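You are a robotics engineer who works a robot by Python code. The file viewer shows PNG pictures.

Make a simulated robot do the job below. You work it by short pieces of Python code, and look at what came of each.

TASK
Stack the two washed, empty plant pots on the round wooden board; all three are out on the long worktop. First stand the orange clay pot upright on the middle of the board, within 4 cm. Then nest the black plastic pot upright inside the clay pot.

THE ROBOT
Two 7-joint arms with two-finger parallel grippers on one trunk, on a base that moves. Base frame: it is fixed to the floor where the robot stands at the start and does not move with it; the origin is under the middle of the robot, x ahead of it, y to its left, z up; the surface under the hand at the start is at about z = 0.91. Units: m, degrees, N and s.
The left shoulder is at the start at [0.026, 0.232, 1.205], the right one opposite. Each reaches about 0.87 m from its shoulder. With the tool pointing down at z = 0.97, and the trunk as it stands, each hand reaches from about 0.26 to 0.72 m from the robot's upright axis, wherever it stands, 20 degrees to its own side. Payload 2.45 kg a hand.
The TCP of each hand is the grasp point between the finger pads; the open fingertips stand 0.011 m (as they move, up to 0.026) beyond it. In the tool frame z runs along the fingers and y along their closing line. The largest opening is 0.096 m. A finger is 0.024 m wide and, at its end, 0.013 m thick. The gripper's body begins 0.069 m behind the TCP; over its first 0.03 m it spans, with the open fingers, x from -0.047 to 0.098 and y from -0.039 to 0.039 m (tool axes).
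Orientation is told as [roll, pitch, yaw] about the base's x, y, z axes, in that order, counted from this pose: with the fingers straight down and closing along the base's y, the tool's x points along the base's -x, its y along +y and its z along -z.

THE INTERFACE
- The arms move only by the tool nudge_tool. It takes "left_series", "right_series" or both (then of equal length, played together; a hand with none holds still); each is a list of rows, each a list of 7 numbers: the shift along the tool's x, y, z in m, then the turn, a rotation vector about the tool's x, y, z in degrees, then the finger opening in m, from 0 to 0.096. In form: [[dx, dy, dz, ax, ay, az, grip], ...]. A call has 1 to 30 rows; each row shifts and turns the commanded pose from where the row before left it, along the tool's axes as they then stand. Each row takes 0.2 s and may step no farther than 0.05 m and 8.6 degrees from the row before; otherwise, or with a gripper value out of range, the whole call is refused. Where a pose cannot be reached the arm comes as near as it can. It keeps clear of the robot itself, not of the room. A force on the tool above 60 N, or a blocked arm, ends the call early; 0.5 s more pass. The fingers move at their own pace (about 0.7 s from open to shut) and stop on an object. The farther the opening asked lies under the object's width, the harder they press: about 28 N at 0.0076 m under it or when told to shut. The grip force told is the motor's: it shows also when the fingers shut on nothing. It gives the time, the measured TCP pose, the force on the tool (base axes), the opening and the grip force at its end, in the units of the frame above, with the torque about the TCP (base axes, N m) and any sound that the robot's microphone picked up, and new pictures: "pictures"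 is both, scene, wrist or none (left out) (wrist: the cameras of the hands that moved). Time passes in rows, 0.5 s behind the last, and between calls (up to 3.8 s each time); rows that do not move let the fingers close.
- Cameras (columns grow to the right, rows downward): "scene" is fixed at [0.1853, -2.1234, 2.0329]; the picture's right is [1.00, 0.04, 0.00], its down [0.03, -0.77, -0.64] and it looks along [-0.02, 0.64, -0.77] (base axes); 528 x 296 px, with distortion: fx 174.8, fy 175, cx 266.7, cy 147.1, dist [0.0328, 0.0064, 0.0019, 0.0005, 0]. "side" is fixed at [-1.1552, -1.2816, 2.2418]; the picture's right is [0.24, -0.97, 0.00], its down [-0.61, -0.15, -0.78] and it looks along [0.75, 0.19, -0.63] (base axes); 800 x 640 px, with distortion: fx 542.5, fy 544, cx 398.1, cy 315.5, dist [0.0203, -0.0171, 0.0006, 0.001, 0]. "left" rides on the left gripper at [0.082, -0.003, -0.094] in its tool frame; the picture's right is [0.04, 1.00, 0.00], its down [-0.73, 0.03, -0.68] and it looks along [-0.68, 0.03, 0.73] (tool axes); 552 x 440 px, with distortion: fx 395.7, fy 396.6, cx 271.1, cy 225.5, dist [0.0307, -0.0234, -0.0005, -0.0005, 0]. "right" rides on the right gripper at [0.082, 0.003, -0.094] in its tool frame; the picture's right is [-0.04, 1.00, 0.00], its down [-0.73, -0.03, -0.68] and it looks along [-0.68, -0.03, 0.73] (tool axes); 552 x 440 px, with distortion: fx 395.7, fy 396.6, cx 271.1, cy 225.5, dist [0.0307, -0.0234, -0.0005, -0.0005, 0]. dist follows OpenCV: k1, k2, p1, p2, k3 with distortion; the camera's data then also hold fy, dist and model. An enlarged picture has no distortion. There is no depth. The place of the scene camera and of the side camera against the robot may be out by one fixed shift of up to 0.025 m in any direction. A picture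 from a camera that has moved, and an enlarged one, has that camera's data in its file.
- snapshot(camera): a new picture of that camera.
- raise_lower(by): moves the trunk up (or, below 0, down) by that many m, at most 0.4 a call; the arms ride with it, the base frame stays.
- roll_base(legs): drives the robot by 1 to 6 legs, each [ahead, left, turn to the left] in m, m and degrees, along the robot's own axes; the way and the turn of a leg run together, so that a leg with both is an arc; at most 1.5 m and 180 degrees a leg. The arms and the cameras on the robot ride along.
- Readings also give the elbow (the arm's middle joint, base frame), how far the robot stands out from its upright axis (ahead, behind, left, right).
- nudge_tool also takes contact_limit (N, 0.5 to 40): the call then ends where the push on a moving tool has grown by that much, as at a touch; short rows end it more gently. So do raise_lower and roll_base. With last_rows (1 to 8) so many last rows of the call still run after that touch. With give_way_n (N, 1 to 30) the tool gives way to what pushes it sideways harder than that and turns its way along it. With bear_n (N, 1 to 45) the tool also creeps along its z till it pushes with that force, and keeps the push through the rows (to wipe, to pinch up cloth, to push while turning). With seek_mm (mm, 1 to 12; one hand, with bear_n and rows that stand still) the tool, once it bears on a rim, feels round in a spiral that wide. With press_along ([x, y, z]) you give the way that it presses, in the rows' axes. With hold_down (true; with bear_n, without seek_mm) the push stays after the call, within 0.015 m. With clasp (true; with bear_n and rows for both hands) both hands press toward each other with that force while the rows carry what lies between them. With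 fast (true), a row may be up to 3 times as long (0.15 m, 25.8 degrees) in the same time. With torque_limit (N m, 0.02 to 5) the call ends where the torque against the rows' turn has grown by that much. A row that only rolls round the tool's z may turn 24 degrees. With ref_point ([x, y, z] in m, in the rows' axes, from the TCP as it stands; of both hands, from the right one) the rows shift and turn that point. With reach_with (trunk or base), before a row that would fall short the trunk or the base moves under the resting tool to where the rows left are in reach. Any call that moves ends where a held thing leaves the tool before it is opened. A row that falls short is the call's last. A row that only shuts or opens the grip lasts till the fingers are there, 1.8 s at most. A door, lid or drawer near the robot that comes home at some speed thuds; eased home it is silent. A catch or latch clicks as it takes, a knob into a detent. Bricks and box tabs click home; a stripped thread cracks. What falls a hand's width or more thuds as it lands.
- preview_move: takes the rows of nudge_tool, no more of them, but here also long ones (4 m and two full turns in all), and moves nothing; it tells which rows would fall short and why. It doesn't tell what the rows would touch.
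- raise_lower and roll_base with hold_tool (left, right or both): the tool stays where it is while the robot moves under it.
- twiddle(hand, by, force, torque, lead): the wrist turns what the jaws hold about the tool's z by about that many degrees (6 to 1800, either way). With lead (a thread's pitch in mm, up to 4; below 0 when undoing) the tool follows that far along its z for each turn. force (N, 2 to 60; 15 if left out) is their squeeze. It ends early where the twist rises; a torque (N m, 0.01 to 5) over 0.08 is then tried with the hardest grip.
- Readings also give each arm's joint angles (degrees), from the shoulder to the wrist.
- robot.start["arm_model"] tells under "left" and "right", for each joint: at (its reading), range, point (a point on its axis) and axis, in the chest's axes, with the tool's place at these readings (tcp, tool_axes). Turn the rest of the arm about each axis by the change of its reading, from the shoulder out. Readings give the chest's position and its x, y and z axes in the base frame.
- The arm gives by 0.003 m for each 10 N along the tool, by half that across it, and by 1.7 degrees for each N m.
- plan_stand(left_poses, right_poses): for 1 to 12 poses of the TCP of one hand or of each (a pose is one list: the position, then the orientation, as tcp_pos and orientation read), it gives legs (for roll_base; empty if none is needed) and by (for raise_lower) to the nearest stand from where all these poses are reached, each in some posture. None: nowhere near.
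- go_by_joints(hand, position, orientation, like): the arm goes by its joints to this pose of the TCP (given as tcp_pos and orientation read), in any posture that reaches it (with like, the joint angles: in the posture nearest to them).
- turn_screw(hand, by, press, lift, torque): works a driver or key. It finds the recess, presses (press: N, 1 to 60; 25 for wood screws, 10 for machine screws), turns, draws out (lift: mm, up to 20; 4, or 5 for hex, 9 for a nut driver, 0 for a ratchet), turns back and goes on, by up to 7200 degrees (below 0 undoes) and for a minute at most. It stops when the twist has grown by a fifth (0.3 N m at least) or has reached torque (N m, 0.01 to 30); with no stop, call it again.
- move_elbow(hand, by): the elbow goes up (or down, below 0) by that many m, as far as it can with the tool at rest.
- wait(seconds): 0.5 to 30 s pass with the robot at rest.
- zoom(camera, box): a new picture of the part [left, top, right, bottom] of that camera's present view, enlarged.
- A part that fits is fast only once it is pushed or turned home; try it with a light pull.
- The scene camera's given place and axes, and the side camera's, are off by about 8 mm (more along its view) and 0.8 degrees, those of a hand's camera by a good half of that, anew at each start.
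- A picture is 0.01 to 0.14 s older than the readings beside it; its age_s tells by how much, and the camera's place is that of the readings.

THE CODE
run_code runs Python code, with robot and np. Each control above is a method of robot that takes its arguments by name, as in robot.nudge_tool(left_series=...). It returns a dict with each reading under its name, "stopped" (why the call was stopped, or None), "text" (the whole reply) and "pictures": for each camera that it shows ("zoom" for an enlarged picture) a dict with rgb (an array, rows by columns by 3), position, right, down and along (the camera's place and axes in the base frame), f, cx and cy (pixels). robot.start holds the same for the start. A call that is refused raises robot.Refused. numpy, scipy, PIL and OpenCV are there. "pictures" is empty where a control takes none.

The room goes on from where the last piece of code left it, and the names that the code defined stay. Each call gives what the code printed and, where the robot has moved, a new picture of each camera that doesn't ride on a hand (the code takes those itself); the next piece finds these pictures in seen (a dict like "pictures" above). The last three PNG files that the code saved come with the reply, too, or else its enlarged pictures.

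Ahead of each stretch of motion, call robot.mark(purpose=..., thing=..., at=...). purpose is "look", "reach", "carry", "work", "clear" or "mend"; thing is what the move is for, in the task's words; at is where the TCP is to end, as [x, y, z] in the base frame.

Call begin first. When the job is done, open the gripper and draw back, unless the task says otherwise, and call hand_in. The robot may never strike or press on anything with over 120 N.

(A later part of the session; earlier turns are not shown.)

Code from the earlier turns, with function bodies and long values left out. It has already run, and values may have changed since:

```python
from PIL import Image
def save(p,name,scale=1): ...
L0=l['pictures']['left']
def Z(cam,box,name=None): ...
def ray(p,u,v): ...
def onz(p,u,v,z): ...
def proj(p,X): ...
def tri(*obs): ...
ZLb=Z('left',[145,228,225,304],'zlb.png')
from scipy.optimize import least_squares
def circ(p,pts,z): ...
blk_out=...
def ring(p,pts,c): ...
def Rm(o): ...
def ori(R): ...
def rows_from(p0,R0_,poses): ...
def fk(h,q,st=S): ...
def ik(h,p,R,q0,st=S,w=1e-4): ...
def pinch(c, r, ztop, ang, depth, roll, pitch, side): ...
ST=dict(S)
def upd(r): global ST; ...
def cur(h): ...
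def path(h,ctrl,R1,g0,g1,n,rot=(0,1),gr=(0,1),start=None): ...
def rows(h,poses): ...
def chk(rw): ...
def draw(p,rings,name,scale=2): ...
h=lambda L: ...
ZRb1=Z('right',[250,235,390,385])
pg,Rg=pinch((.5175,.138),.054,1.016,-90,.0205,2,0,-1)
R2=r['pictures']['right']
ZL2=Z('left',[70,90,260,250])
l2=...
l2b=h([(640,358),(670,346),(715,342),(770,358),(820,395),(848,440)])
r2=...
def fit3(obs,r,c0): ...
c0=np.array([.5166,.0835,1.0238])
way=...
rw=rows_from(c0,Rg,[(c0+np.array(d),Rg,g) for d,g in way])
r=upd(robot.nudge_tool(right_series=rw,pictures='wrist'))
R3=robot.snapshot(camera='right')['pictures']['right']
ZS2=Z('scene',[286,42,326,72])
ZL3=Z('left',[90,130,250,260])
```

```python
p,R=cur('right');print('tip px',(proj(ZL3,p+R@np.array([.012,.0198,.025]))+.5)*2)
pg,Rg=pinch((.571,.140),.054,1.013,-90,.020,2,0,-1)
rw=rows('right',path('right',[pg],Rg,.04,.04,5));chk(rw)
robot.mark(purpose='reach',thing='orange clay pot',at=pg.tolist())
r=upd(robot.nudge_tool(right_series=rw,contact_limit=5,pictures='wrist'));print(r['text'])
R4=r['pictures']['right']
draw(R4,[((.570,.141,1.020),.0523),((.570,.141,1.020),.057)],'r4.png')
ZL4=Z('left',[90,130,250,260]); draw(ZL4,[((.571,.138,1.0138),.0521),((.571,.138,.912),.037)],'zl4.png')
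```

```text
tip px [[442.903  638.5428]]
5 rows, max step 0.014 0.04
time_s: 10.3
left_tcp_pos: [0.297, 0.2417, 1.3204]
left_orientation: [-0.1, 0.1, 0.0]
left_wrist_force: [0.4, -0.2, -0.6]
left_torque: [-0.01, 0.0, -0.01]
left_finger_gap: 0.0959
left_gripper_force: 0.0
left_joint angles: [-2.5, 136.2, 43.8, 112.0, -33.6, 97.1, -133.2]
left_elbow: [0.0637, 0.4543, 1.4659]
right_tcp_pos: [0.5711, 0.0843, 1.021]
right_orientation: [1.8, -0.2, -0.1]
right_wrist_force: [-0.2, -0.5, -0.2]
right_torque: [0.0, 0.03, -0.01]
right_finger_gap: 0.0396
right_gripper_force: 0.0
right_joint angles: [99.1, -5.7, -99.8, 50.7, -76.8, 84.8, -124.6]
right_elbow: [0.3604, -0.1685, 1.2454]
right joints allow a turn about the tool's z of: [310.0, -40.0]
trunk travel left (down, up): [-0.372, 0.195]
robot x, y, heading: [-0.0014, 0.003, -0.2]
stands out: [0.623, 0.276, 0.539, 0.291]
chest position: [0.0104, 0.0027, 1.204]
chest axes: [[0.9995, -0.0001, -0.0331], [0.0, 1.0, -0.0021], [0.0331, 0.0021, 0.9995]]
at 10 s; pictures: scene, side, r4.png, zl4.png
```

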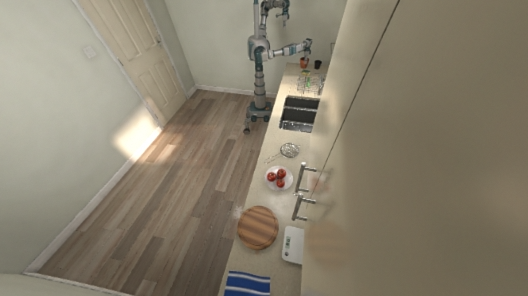

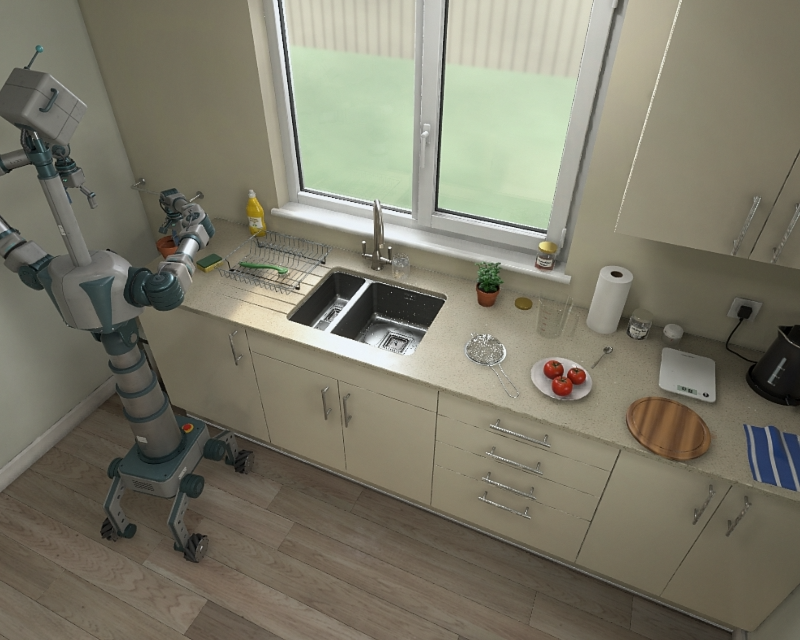

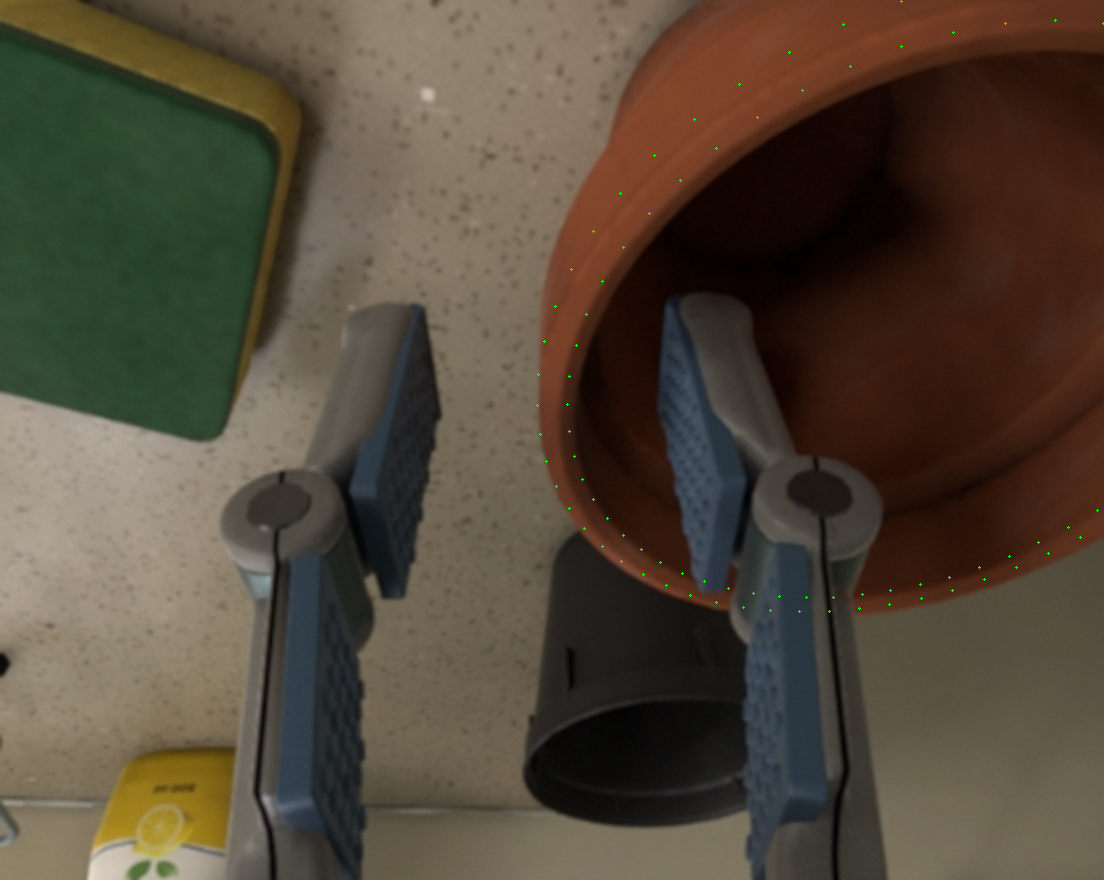

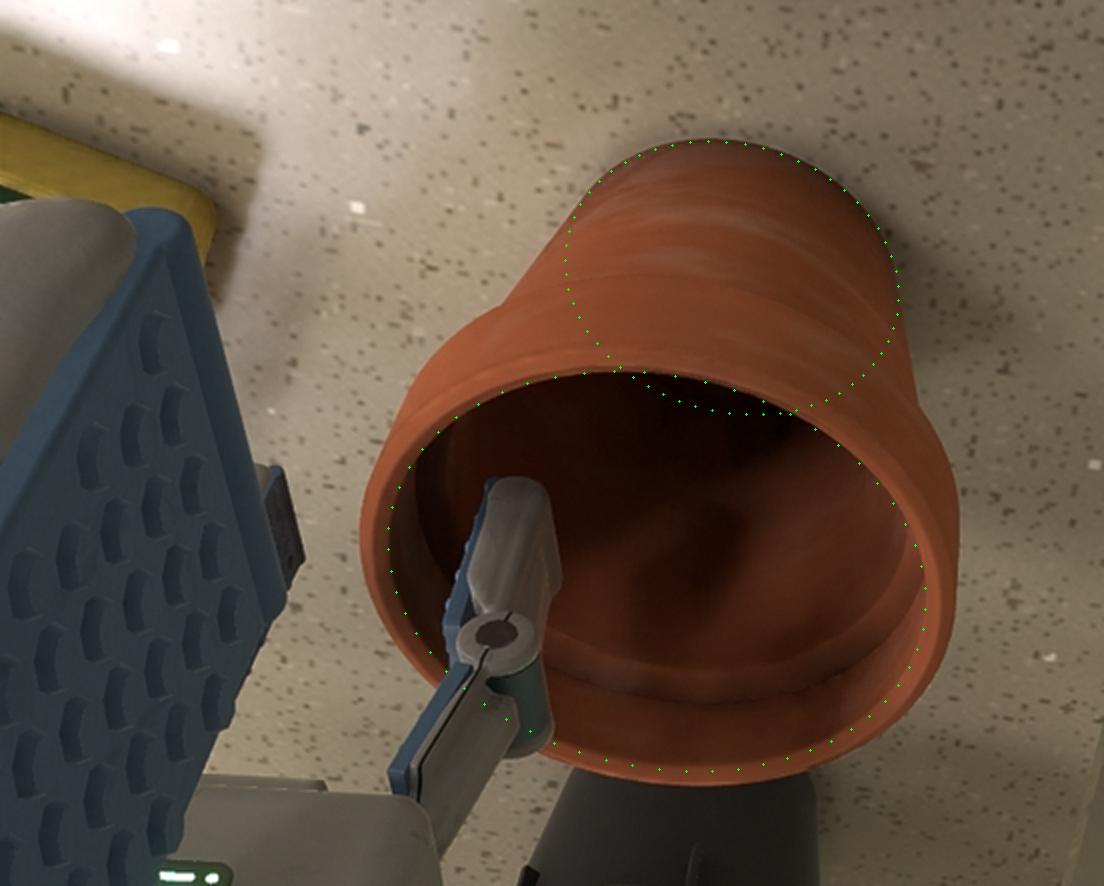

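```python
r=upd(robot.nudge_tool(right_series=[[0,.002,.002,0,0,0,.024],[0,0,0,0,0,0,.014],[0,0,0,0,0,0,0.0]],pictures='wrist'));print(r['text'])
R5=r['pictures']['right'];GR=cur('right')
draw(R5,[((.570,.141,1.020),.0523),((.570,.141,1.020),.057)],'r5.png')
ZL5=Z('left',[90,130,250,260]); draw(ZL5,[((.571,.138,1.0138),.0521),((.571,.138,.912),.037)],'zl5.png')
```

```text
time_s: 11.4
left_tcp_pos: [0.297, 0.2421, 1.3203]
left_orientation: [-0.1, 0.1, 0.0]
left_wrist_force: [-1.6, -0.2, -0.7]
left_mean force: [-0.18, 0.25, 0.16]
left_torque: [0.03, -0.01, 0.01]
left_finger_gap: 0.0959
left_gripper_force: 0.1
left_joint angles: [-2.5, 136.2, 43.8, 112.0, -33.6, 97.1, -133.2]
left_elbow: [0.0637, 0.4543, 1.4659]
right_tcp_pos: [0.5714, 0.0873, 1.0174]
right_orientation: [2.1, -0.2, 0.1]
right_wrist_force: [-0.9, -0.5, 0.7]
right_mean force: [-0.28, 0.58, -0.14]
right_torque: [0.05, -0.01, 0.02]
right_finger_gap: 0.0078
right_gripper_force: 27.3
right_joint angles: [98.8, -5.8, -99.8, 50.8, -76.9, 84.4, -124.4]
right_elbow: [0.3619, -0.1668, 1.2413]
right joints allow a turn about the tool's z of: [310.0, -40.0]
trunk travel left (down, up): [-0.372, 0.195]
robot x, y, heading: [-0.0014, 0.003, -0.2]
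stands out: [0.623, 0.276, 0.539, 0.291]
chest position: [0.0104, 0.003, 1.204]
chest axes: [[0.9994, 0.0, -0.0332], [0.0, 1.0, -0.0024], [0.0332, 0.0024, 0.9994]]
at 11 s; pictures: scene, side, r5.png, zl5.png
```

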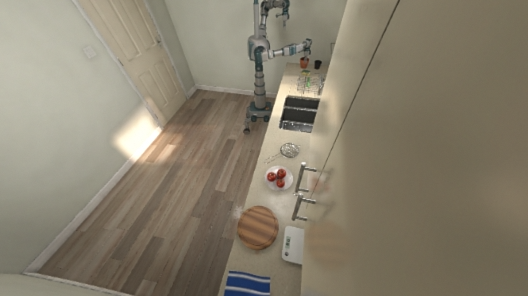

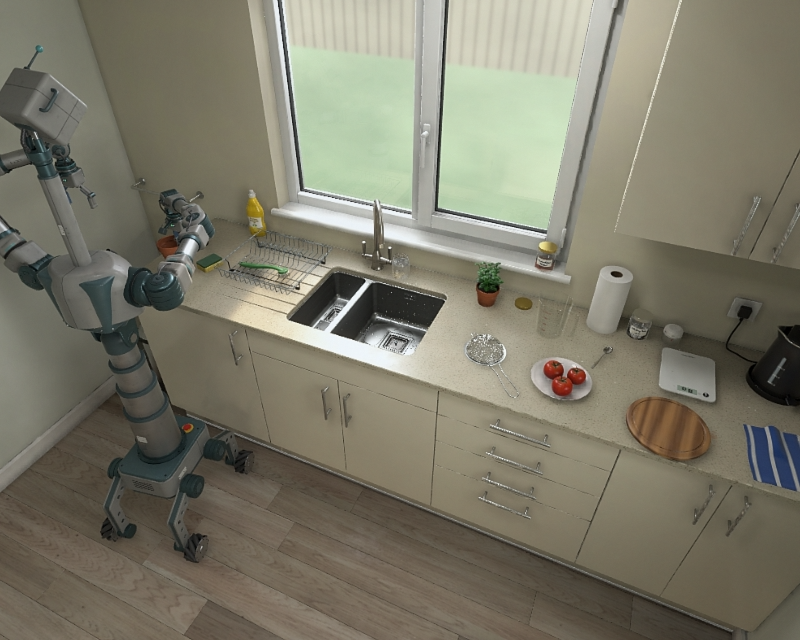

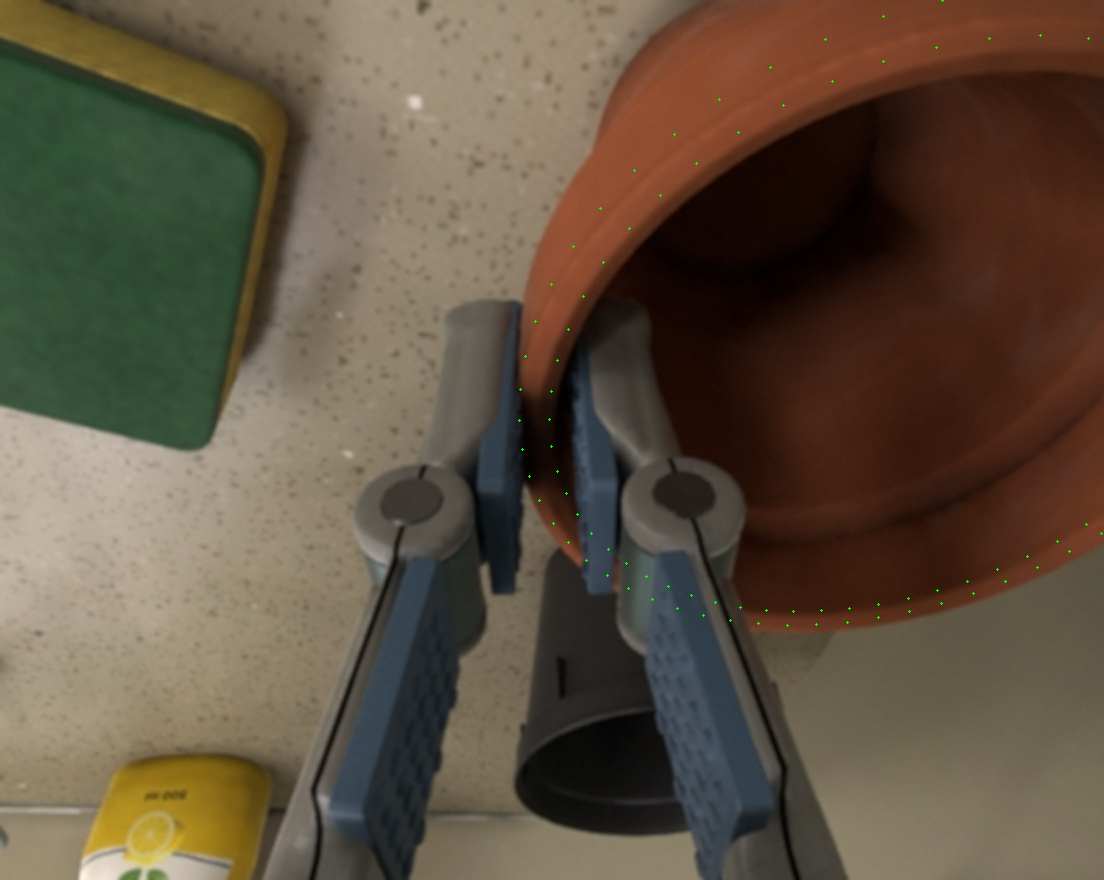

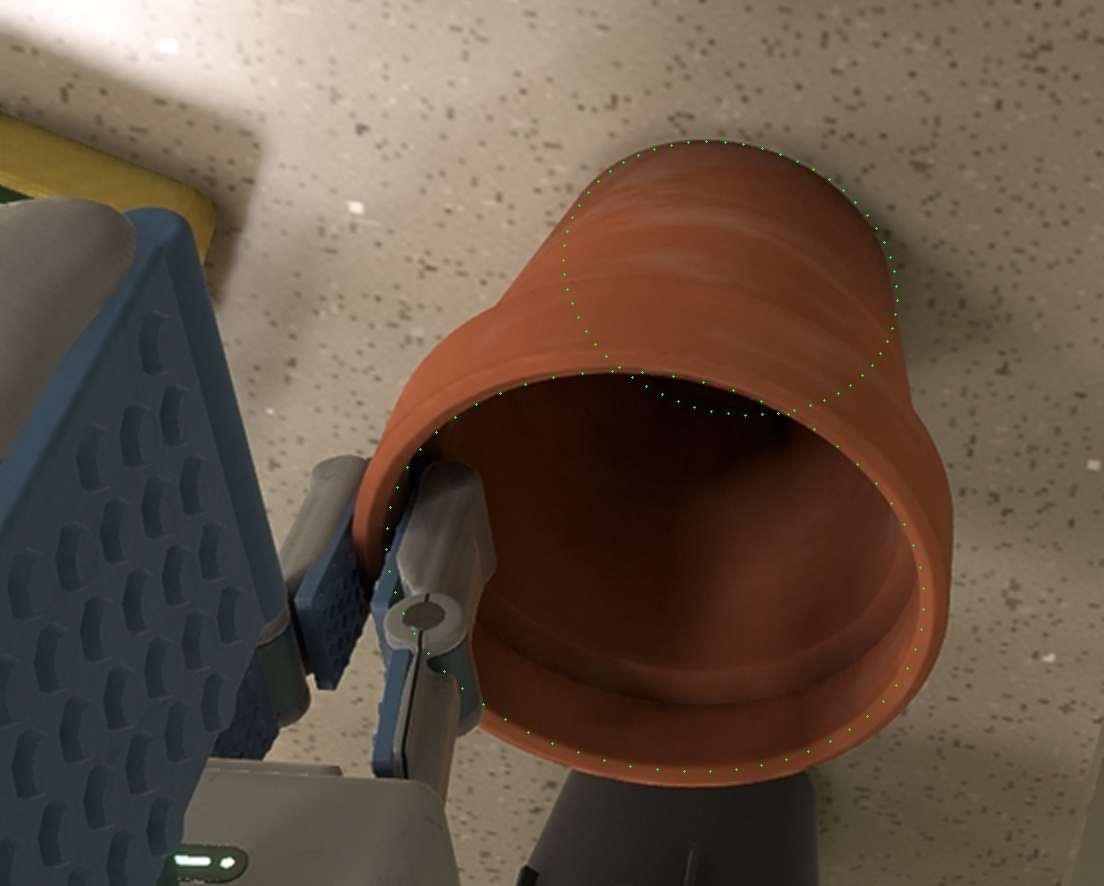

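```python
p,R=cur('right');tgt=np.array([.42,-.14,1.16])
rw=rows('right',path('right',[p+[0,0,.10],p+[-.03,-.03,.15],tgt],R,0,0,14));chk(rw)
print(robot.preview_move(right_series=rw)['text'])
robot.mark(purpose='carry',thing='orange clay pot',at=tgt.tolist())
r=upd(robot.nudge_tool(right_series=rw,pictures='wrist'));print(r['text'])
R6=r['pictures']['right']
def held(h,G,X):
    p,R=cur(h);return p+R@G[1].T@(np.array(X)-G[0])
draw(R6,[(held('right',GR,(.570,.141,1.020)),.0523)],'r6.png',1.5)
ZS6=Z('scene',[262,25,332,85]); save(ZS6,'zs6.png',2)
ZL6=Z('left',[145,228,225,304]); draw(ZL6,[((.736,.1156,.994),.0447),((.736,.1156,.912),.032)],'zl6.png',1.5)
```

```text
14 rows, max step 0.0319 0.0
every row is in reach
time_s: 14.7
left_tcp_pos: [0.2988, 0.241, 1.3192]
left_orientation: [-0.1, 0.1, 0.0]
left_wrist_force: [0.2, -0.3, 0.0]
left_torque: [-0.05, 0.0, -0.03]
left_finger_gap: 0.0959
left_gripper_force: 0.0
left_joint angles: [-2.5, 136.0, 43.7, 112.0, -33.8, 97.2, -133.4]
left_elbow: [0.0656, 0.4554, 1.4669]
right_tcp_pos: [0.4184, -0.1427, 1.1592]
right_orientation: [1.6, -0.2, 0.0]
right_wrist_force: [-0.1, 0.1, -5.4]
right_torque: [-0.27, 0.01, -0.01]
right_finger_gap: 0.0078
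right_gripper_force: 28.0
right_joint angles: [117.3, 40.8, -93.4, 110.2, -67.0, 94.3, -110.0]
right_elbow: [0.2779, -0.4335, 1.3254]
right joints allow a turn about the tool's z of: [310.0, -60.0]
trunk travel left (down, up): [-0.372, 0.195]
robot x, y, heading: [-0.0014, 0.003, -0.2]
stands out: [0.466, 0.276, 0.537, 0.499]
chest position: [0.0104, 0.0013, 1.2035]
chest axes: [[0.9994, -0.0001, -0.0332], [0.0, 1.0, -0.0003], [0.0332, 0.0003, 0.9994]]
at 15 s; pictures: scene, side, r6.png, zs6.png, zl6.png
```

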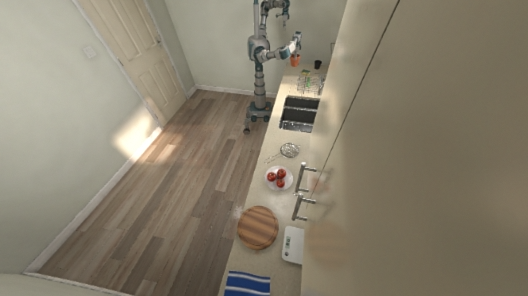

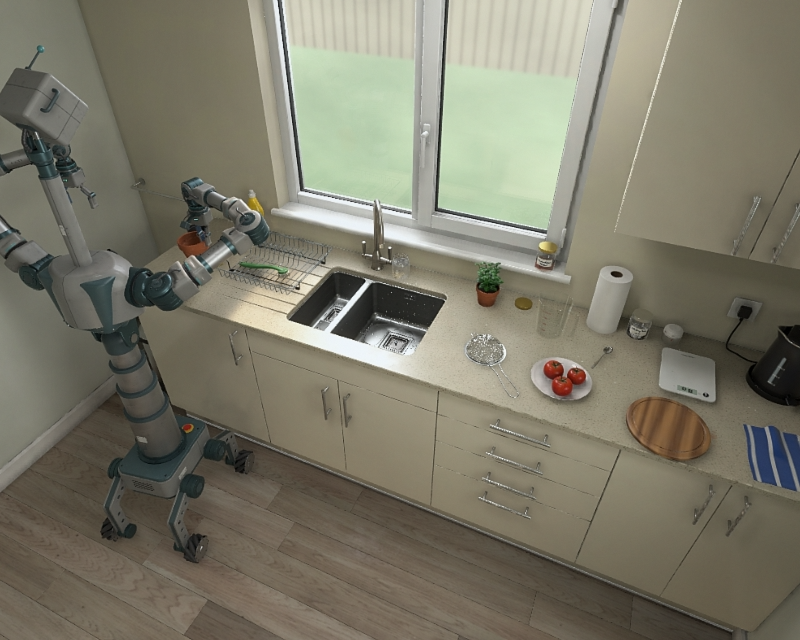

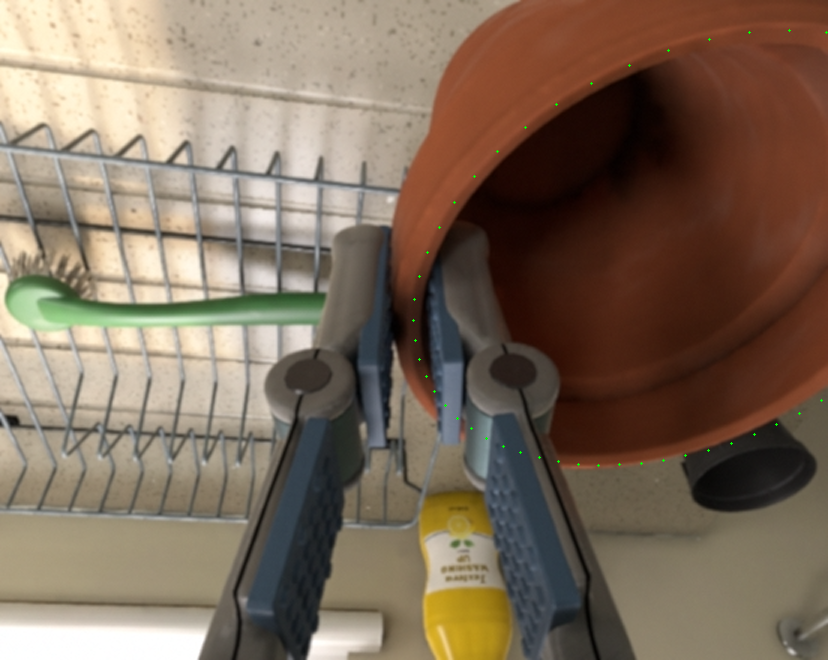

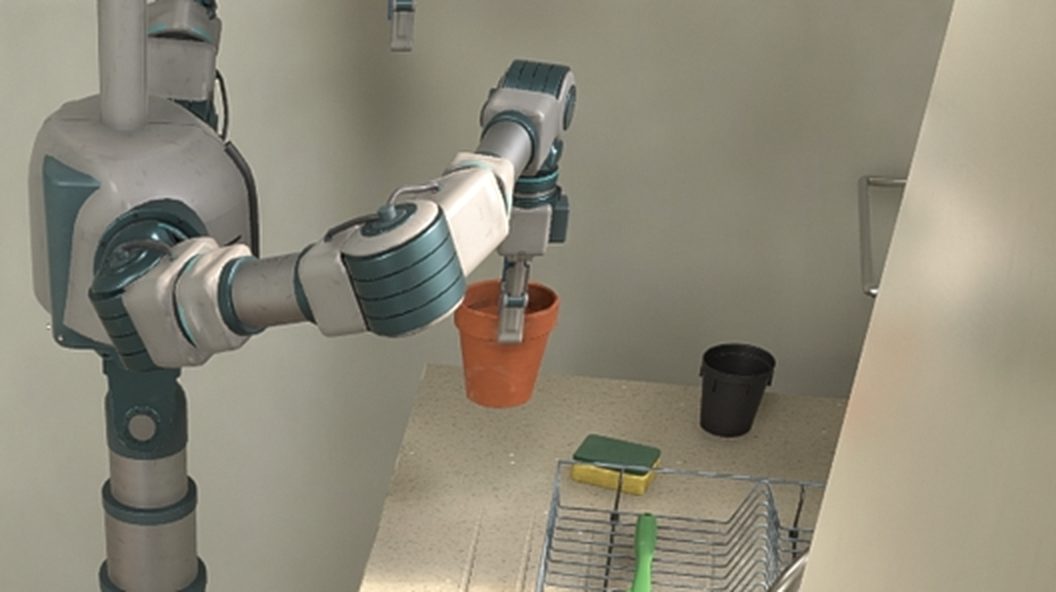

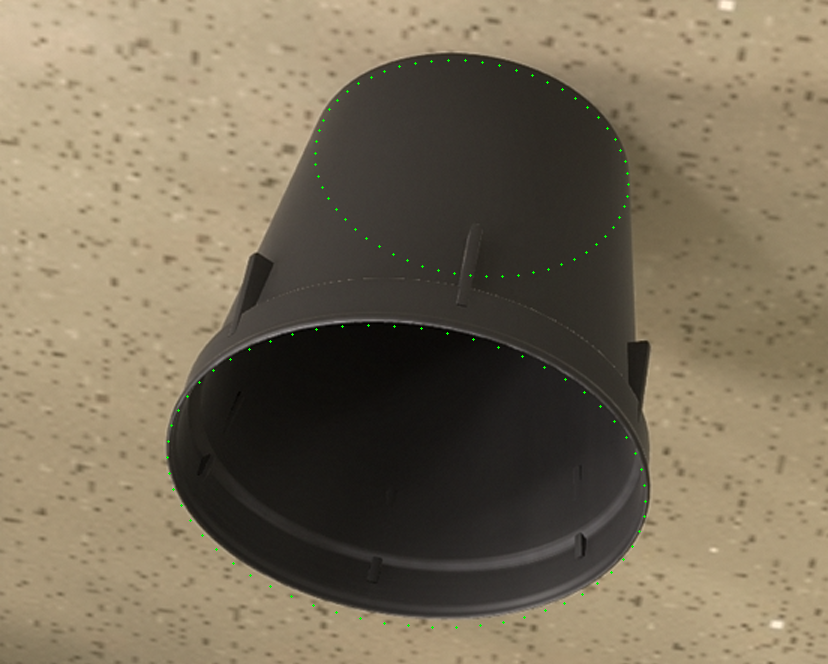

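```python
pgL,RgL=pinch((.737,.117),.0432,.994,134,.012,4,12,1)
q0=np.array(ST['left_joint angles'])
for d in (.08,.12,.16):
  pre=pgL-RgL[:,2]*d
  for q3 in (-60,-80,-100,-125,-145):
    q1,e=ik('left',pre,RgL,np.array([105,15,q3,45,-185-q3,80,-105.]),ST)
    T=[fk('left',q0+(q1-q0)*s,ST) for s in np.linspace(0,1,41)];A=np.array([t[0] for t in T])
    u=(A[-1]-A[0]);u/=np.linalg.norm(u)
    print(d,q1.round(0),'minz',A[:,2].min().round(3),'sink',(A[-1,2]-A[:,2].min()).round(3),'dev',np.linalg.norm(np.cross(A-A[0],u),axis=1).max().round(3),'wall',max((t[2]@[.17,.985,0]).max() for t in T).round(3))
print('wall at',np.array([-0.1819,0.8734])@[.17,.985],np.array([0.4765,0.7353])@[.17,.985],onz(L0,640/1.5,0,0)@[.17,.985,0])
```

```text
0.08 [  91.    9.  -66.   43. -119.   98. -106.] minz 1.017 sink 0.069 dev 0.344 wall 0.694
0.08 [  97.   10.  -84.   43. -102.   92. -104.] minz 1.013 sink 0.072 dev 0.32 wall 0.689
0.08 [ 104.   10. -102.   43.  -85.   85. -103.] minz 1.006 sink 0.079 dev 0.299 wall 0.684
0.08 [ 111.    7. -124.   43.  -64.   77. -106.] minz 0.991 sink 0.095 dev 0.274 wall 0.677
0.08 [ 116.    2. -142.   43.  -46.   71. -110.] minz 0.972 sink 0.114 dev 0.255 wall 0.671
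0.12 [  94.    8.  -65.   43. -118.  102. -106.] minz 1.046 sink 0.079 dev 0.342 wall 0.693
0.12 [ 101.   10.  -83.   43. -101.   95. -104.] minz 1.044 sink 0.081 dev 0.319 wall 0.687
0.12 [ 107.   10. -101.   43.  -84.   88. -103.] minz 1.038 sink 0.087 dev 0.297 wall 0.682
0.12 [ 114.    7. -123.   43.  -63.   80. -106.] minz 1.023 sink 0.102 dev 0.273 wall 0.676
0.12 [ 119.    2. -141.   43.  -45.   75. -110.] minz 1.005 sink 0.12 dev 0.254 wall 0.67
0.16 [  98.    7.  -64.   42. -117.  105. -106.] minz 1.073 sink 0.091 dev 0.342 wall 0.695
0.16 [ 104.    9.  -82.   42. -100.   99. -104.] minz 1.071 sink 0.093 dev 0.32 wall 0.689
0.16 [ 110.    9. -100.   42.  -83.   92. -104.] minz 1.065 sink 0.099 dev 0.299 wall 0.684
0.16 [ 118.    6. -123.   42.  -62.   84. -106.] minz 1.051 sink 0.112 dev 0.274 wall 0.678
0.16 [ 122.    2. -140.   42.  -44.   79. -110.] minz 1.034 sink 0.13 dev 0.257 wall 0.672
wall at 0.8293759999999999 0.8052754999999999 0.8239282717267902
at 15 s; pictures: none, as the robot has not moved
```

```python
pre=pgL-RgL[:,2]*.085
q1,e=ik('left',pre,RgL,np.array([108,10,-110,43,-75,82,-104.]),ST)
robot.mark(purpose='reach',thing='black plastic pot',at=pgL.tolist())
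try:
    r=upd(robot.go_by_joints(hand='left',position=pre.tolist(),orientation=ori(RgL).tolist(),like=q1.tolist()));print(r['text'])
    L7=robot.snapshot(camera='left')['pictures']['left']
    draw(L7,[((.737,.117,.994),.0445),((.737,.117,.912),.032)],'l7.png')
except robot.Refused as e: print('refused',e)
```

```text
time_s: 20.6
left_tcp_pos: [0.6873, 0.1383, 1.0914]
left_orientation: [-4.2, -11.9, 44.7]
left_wrist_force: [0.0, 0.0, 0.4]
left_torque: [-0.01, -0.01, -0.01]
left_finger_gap: 0.0959
left_gripper_force: 0.0
left_joint angles: [107.6, 10.9, -109.5, 46.5, -78.3, 82.4, -102.0]
left_elbow: [0.3572, 0.2686, 1.2902]
right_tcp_pos: [0.4189, -0.1435, 1.16]
right_orientation: [2.2, -0.1, -0.2]
right_wrist_force: [0.3, -0.1, -5.6]
right_torque: [-0.29, 0.04, 0.0]
right_finger_gap: 0.0078
right_gripper_force: 27.7
right_joint angles: [117.3, 41.2, -93.1, 110.5, -66.7, 94.0, -110.0]
right_elbow: [0.2765, -0.4366, 1.3248]
trunk travel left (down, up): [-0.372, 0.195]
robot x, y, heading: [-0.0014, 0.003, -0.2]
stands out: [0.74, 0.276, 0.347, 0.502]
chest position: [0.0127, -0.0013, 1.2043]
chest axes: [[0.9994, 0.0, -0.0345], [0.0001, 1.0, 0.0007], [0.0345, -0.0007, 0.9994]]
at 21 s; pictures: scene, side, l7.png
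```

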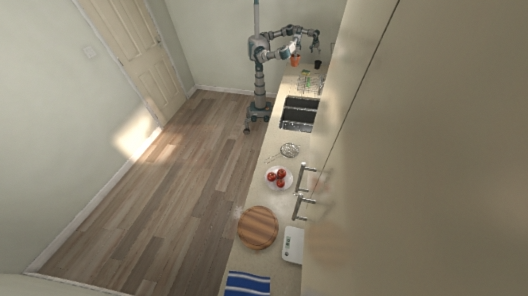

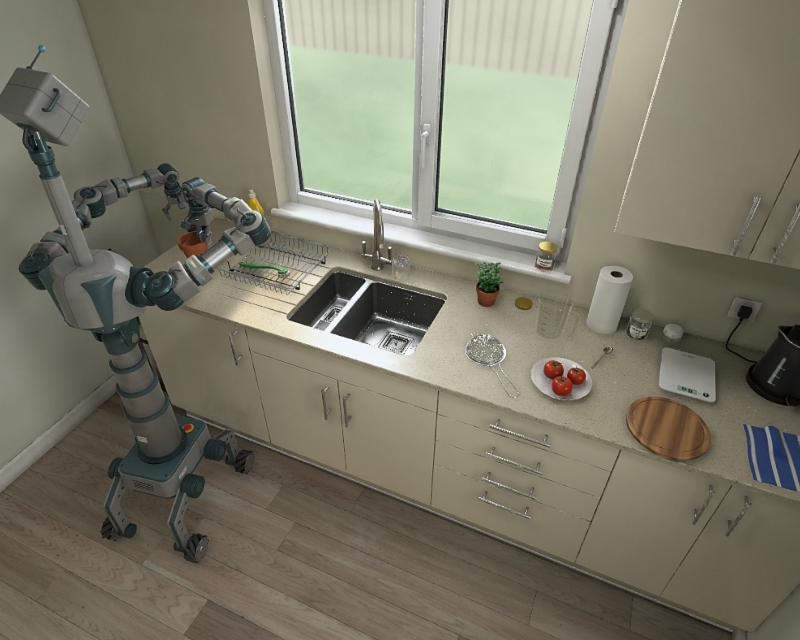

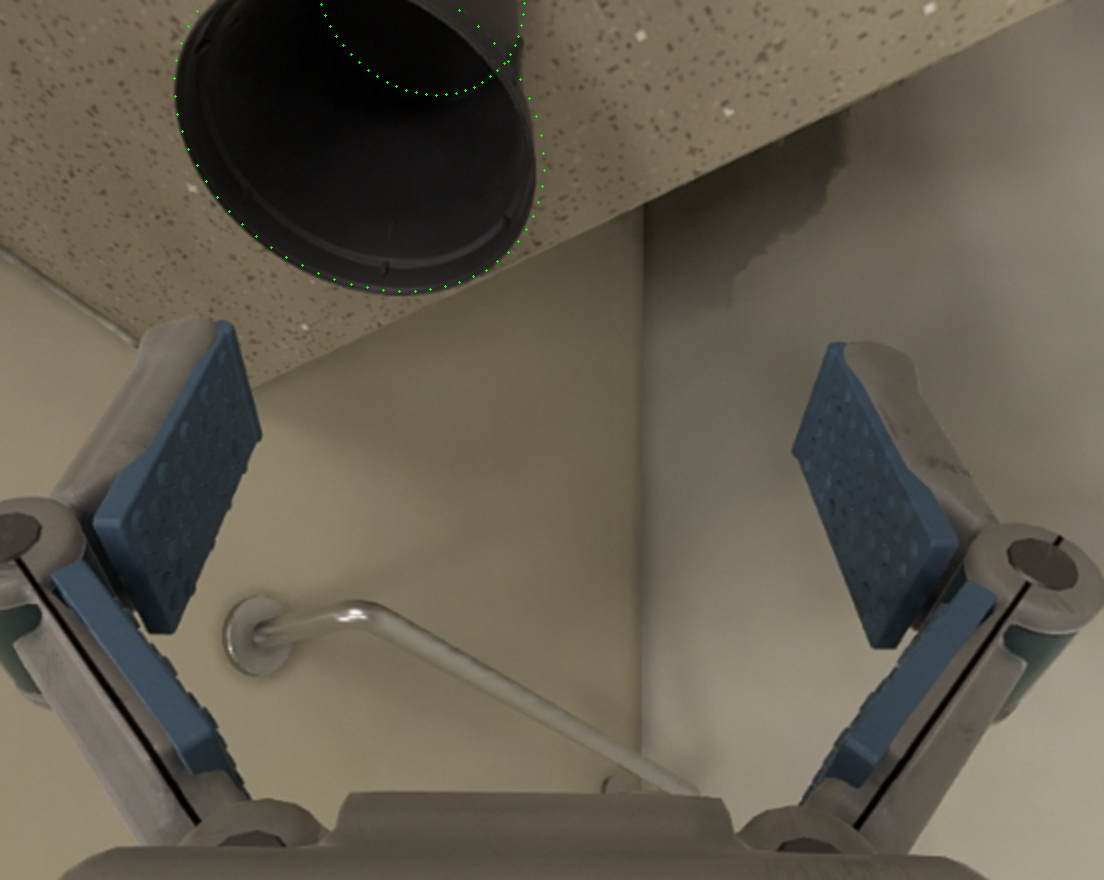

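```python
l7=h([(213,2),(188,35),(176,90),(187,152),(222,208),(275,254),(340,286),(410,295),(475,280),(520,235),(536,175),(525,110),(485,55),(430,10)])
for z in (.985,.99,.995,1.0): print(z,circ(L7,l7,z),circ(ZLb,blk_out,z))
rb1=h([(225,660),(245,603),(310,540),(420,489),(560,468),(700,480),(800,518),(855,580),(856,650),(800,718),(680,778),(520,802),(380,785),(270,732)])
for z in (.99,.995,1.0,1.005): print('R',z,circ(ZRb1,rb1,z))
print(fit3([(L7,l7)],.044,(.737,.117,.994)))
ZL7=Z('left',[70,0,290,170]); im=ZL7['rgb'].astype(float); Image.fromarray((255*(im/255)**.55).astype(np.uint8)).resize((1104,886),Image.LANCZOS).save('zl7.png')
```

```text
0.985 (array([0.7461, 0.1201]), np.float64(0.04627572729976016), np.float64(0.00039968427149174226)) (array([0.7471, 0.1134]), np.float64(0.0456094546605434), np.float64(0.00046939677660793314))
0.99 (array([0.7424, 0.1187]), np.float64(0.044980939182808516), np.float64(0.00038850116372757064)) (array([0.7409, 0.1149]), np.float64(0.04507700713940792), np.float64(0.00046391701036223234))
0.995 (array([0.7387, 0.1174]), np.float64(0.04368615106585956), np.float64(0.00037731805596338597)) (array([0.7347, 0.1163]), np.float64(0.0445445596182682), np.float64(0.000458437244116504))
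1.0 (array([0.735 , 0.1161]), np.float64(0.04239136294890904), np.float64(0.0003661349481992142)) (array([0.7285, 0.1178]), np.float64(0.04401211209712838), np.float64(0.0004529574778707847))
R 0.99 (array([0.7536, 0.118 ]), np.float64(0.046860873279350665), np.float64(0.0005887539185493089))
R 0.995 (array([0.7451, 0.117 ]), np.float64(0.04559504742091492), np.float64(0.0005728502470595868))
R 1.0 (array([0.7365, 0.116 ]), np.float64(0.044329221562473306), np.float64(0.0005569465755698631))
R 1.005 (array([0.728, 0.115]), np.float64(0.043063395704034654), np.float64(0.0005410429040801593))
(array([0.739 , 0.1174, 0.9948]), array([ 0.0175, -0.008 ,  0.9998]), 1.1, 0.0002844808972211173)
at 21 s; pictures: zl7.png
```

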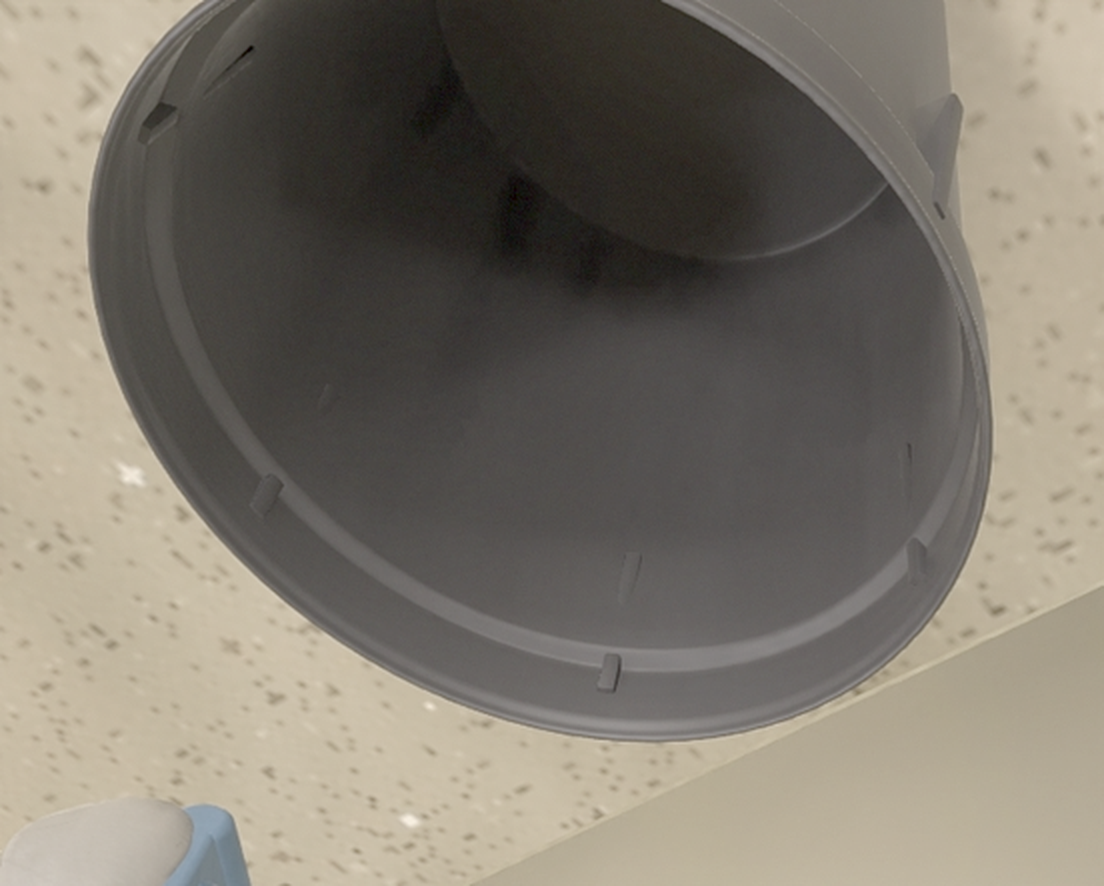

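```python
pgL,RgL=pinch((.740,.118),.0428,.993,134,.013,4,10,1)
rw=rows('left',path('left',[pgL],RgL,.034,.034,8));chk(rw)
t=robot.preview_move(left_series=rw)['text'];print(t)
if 'every row' in t:
    robot.mark(purpose='reach',thing='black plastic pot',at=pgL.tolist())
    r=upd(robot.nudge_tool(left_series=rw,pictures='wrist'));print(r['text'],pgL)
    L8=robot.snapshot(camera='left')['pictures']['left']
    draw(L8,[((.740,.118,.993),.0442),((.740,.118,.912),.032)],'l8.png')
    ZS8=Z('scene',[300,48,334,72]); save(ZS8,'zs8.png',2)
```

```text
8 rows, max step 0.0158 0.34
every row is in reach
time_s: 23.0
left_tcp_pos: [0.708, 0.1486, 1.0046]
left_orientation: [-3.8, -10.2, 44.7]
left_wrist_force: [-0.1, 0.0, 0.0]
left_torque: [-0.01, 0.05, -0.05]
left_finger_gap: 0.0338
left_gripper_force: 0.1
left_joint angles: [98.1, 7.4, -109.8, 35.7, -79.5, 77.2, -108.0]
left_elbow: [0.3691, 0.2503, 1.2325]
right_tcp_pos: [0.4192, -0.1437, 1.1599]
right_orientation: [2.2, -0.1, -0.2]
right_wrist_force: [0.0, -0.3, -5.7]
right_torque: [-0.29, -0.03, 0.0]
right_finger_gap: 0.0078
right_gripper_force: 28.0
right_joint angles: [117.3, 41.2, -93.1, 110.5, -66.7, 94.0, -110.0]
right_elbow: [0.2765, -0.4366, 1.3248]
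left joints allow a turn about the tool's z of: [60.0, -280.0]
trunk travel left (down, up): [-0.372, 0.195]
robot x, y, heading: [-0.0014, 0.003, -0.2]
stands out: [0.741, 0.276, 0.324, 0.502]
chest position: [0.0131, -0.0015, 1.2043]
chest axes: [[0.9994, 0.0, -0.0348], [0.0, 1.0, 0.0009], [0.0348, -0.0009, 0.9994]] [0.708  0.1479 1.0058]
at 23 s; pictures: scene, side, l8.png, zs8.png
```

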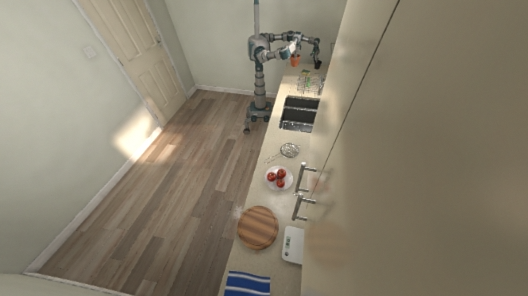

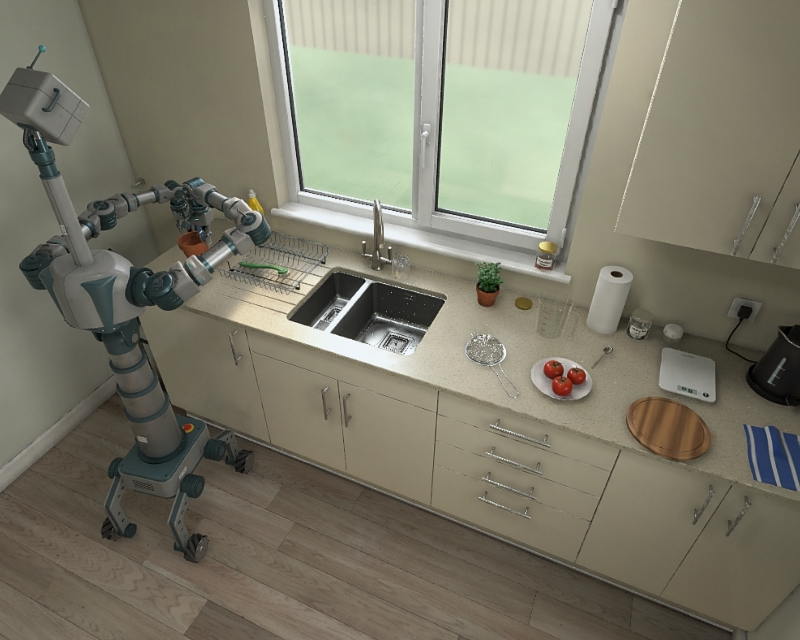

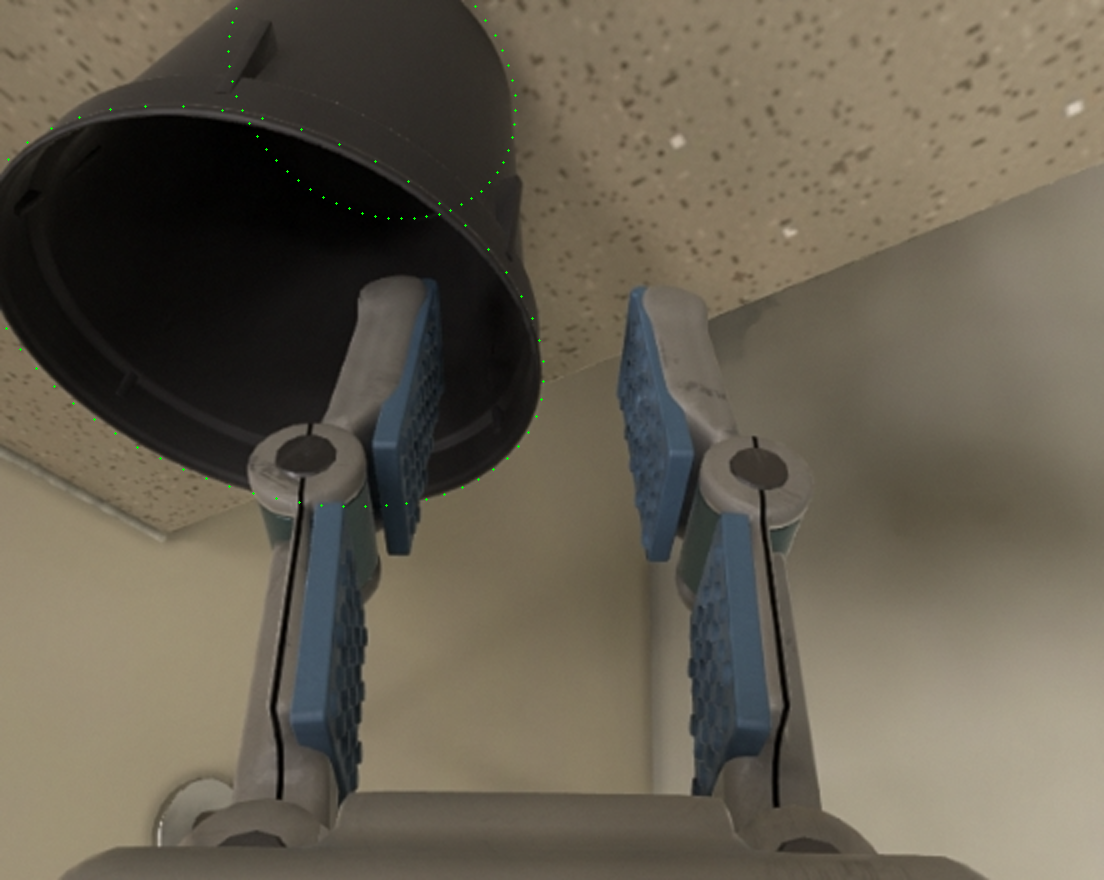

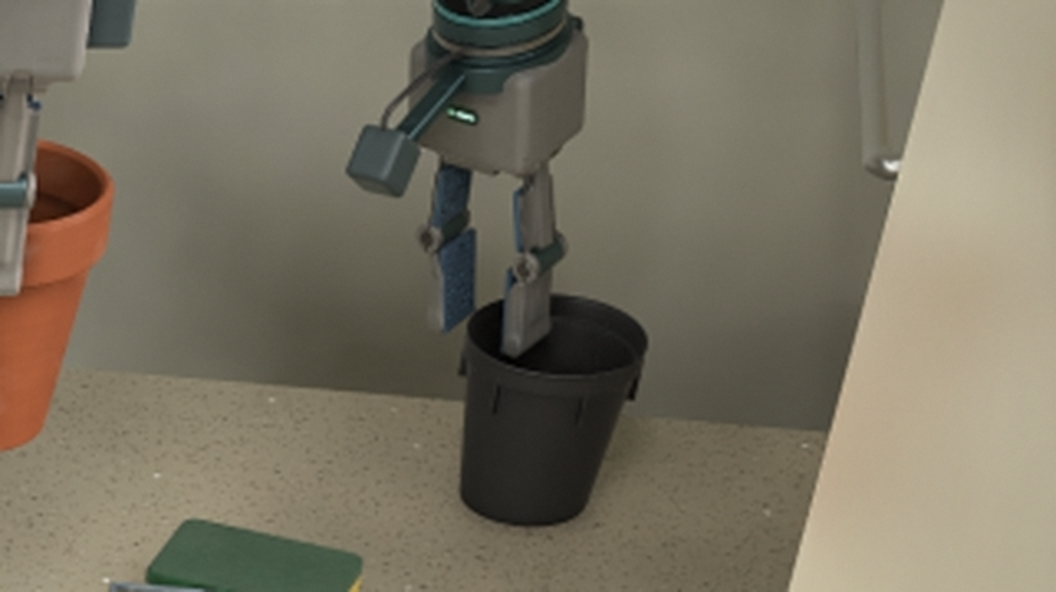

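```python
r=upd(robot.nudge_tool(left_series=[[0,0,0,0,0,0,.02],[0,0,0,0,0,0,0.0]],pictures='wrist'));print(r['text'])
L9=r['pictures']['left'];GL=cur('left')
draw(L9,[((.740,.118,.993),.0442),((.740,.118,.912),.032)],'l9.png')
ZS9=Z('scene',[300,48,334,72]); save(ZS9,'zs9.png',2)
```

```text
time_s: 24.0
left_tcp_pos: [0.7072, 0.1485, 1.0053]
left_orientation: [-4.2, -10.0, 44.7]
left_wrist_force: [-0.5, -0.8, 1.3]
left_mean force: [0.18, -0.1, 0.6]
left_torque: [-0.23, -0.11, -0.02]
left_finger_gap: 0.005
left_gripper_force: 26.4
left_joint angles: [98.1, 7.5, -109.5, 35.5, -79.3, 77.0, -108.3]
left_elbow: [0.3667, 0.2497, 1.234]
right_tcp_pos: [0.4189, -0.144, 1.16]
right_orientation: [2.2, -0.1, -0.2]
right_wrist_force: [-0.5, 0.3, -5.0]
right_mean force: [-0.31, 0.13, -5.47]
right_torque: [-0.29, 0.0, 0.03]
right_finger_gap: 0.0078
right_gripper_force: 28.1
right_joint angles: [117.3, 41.2, -93.1, 110.5, -66.7, 94.0, -110.0]
right_elbow: [0.2765, -0.4366, 1.3248]
left joints allow a turn about the tool's z of: [60.0, -280.0]
trunk travel left (down, up): [-0.372, 0.195]
robot x, y, heading: [-0.0014, 0.003, -0.2]
stands out: [0.738, 0.276, 0.325, 0.502]
chest position: [0.0127, -0.0018, 1.2043]
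chest axes: [[0.9994, 0.0, -0.0344], [0.0, 1.0, 0.0011], [0.0344, -0.0011, 0.9994]]
at 24 s; pictures: scene, side, l9.png, zs9.png
```

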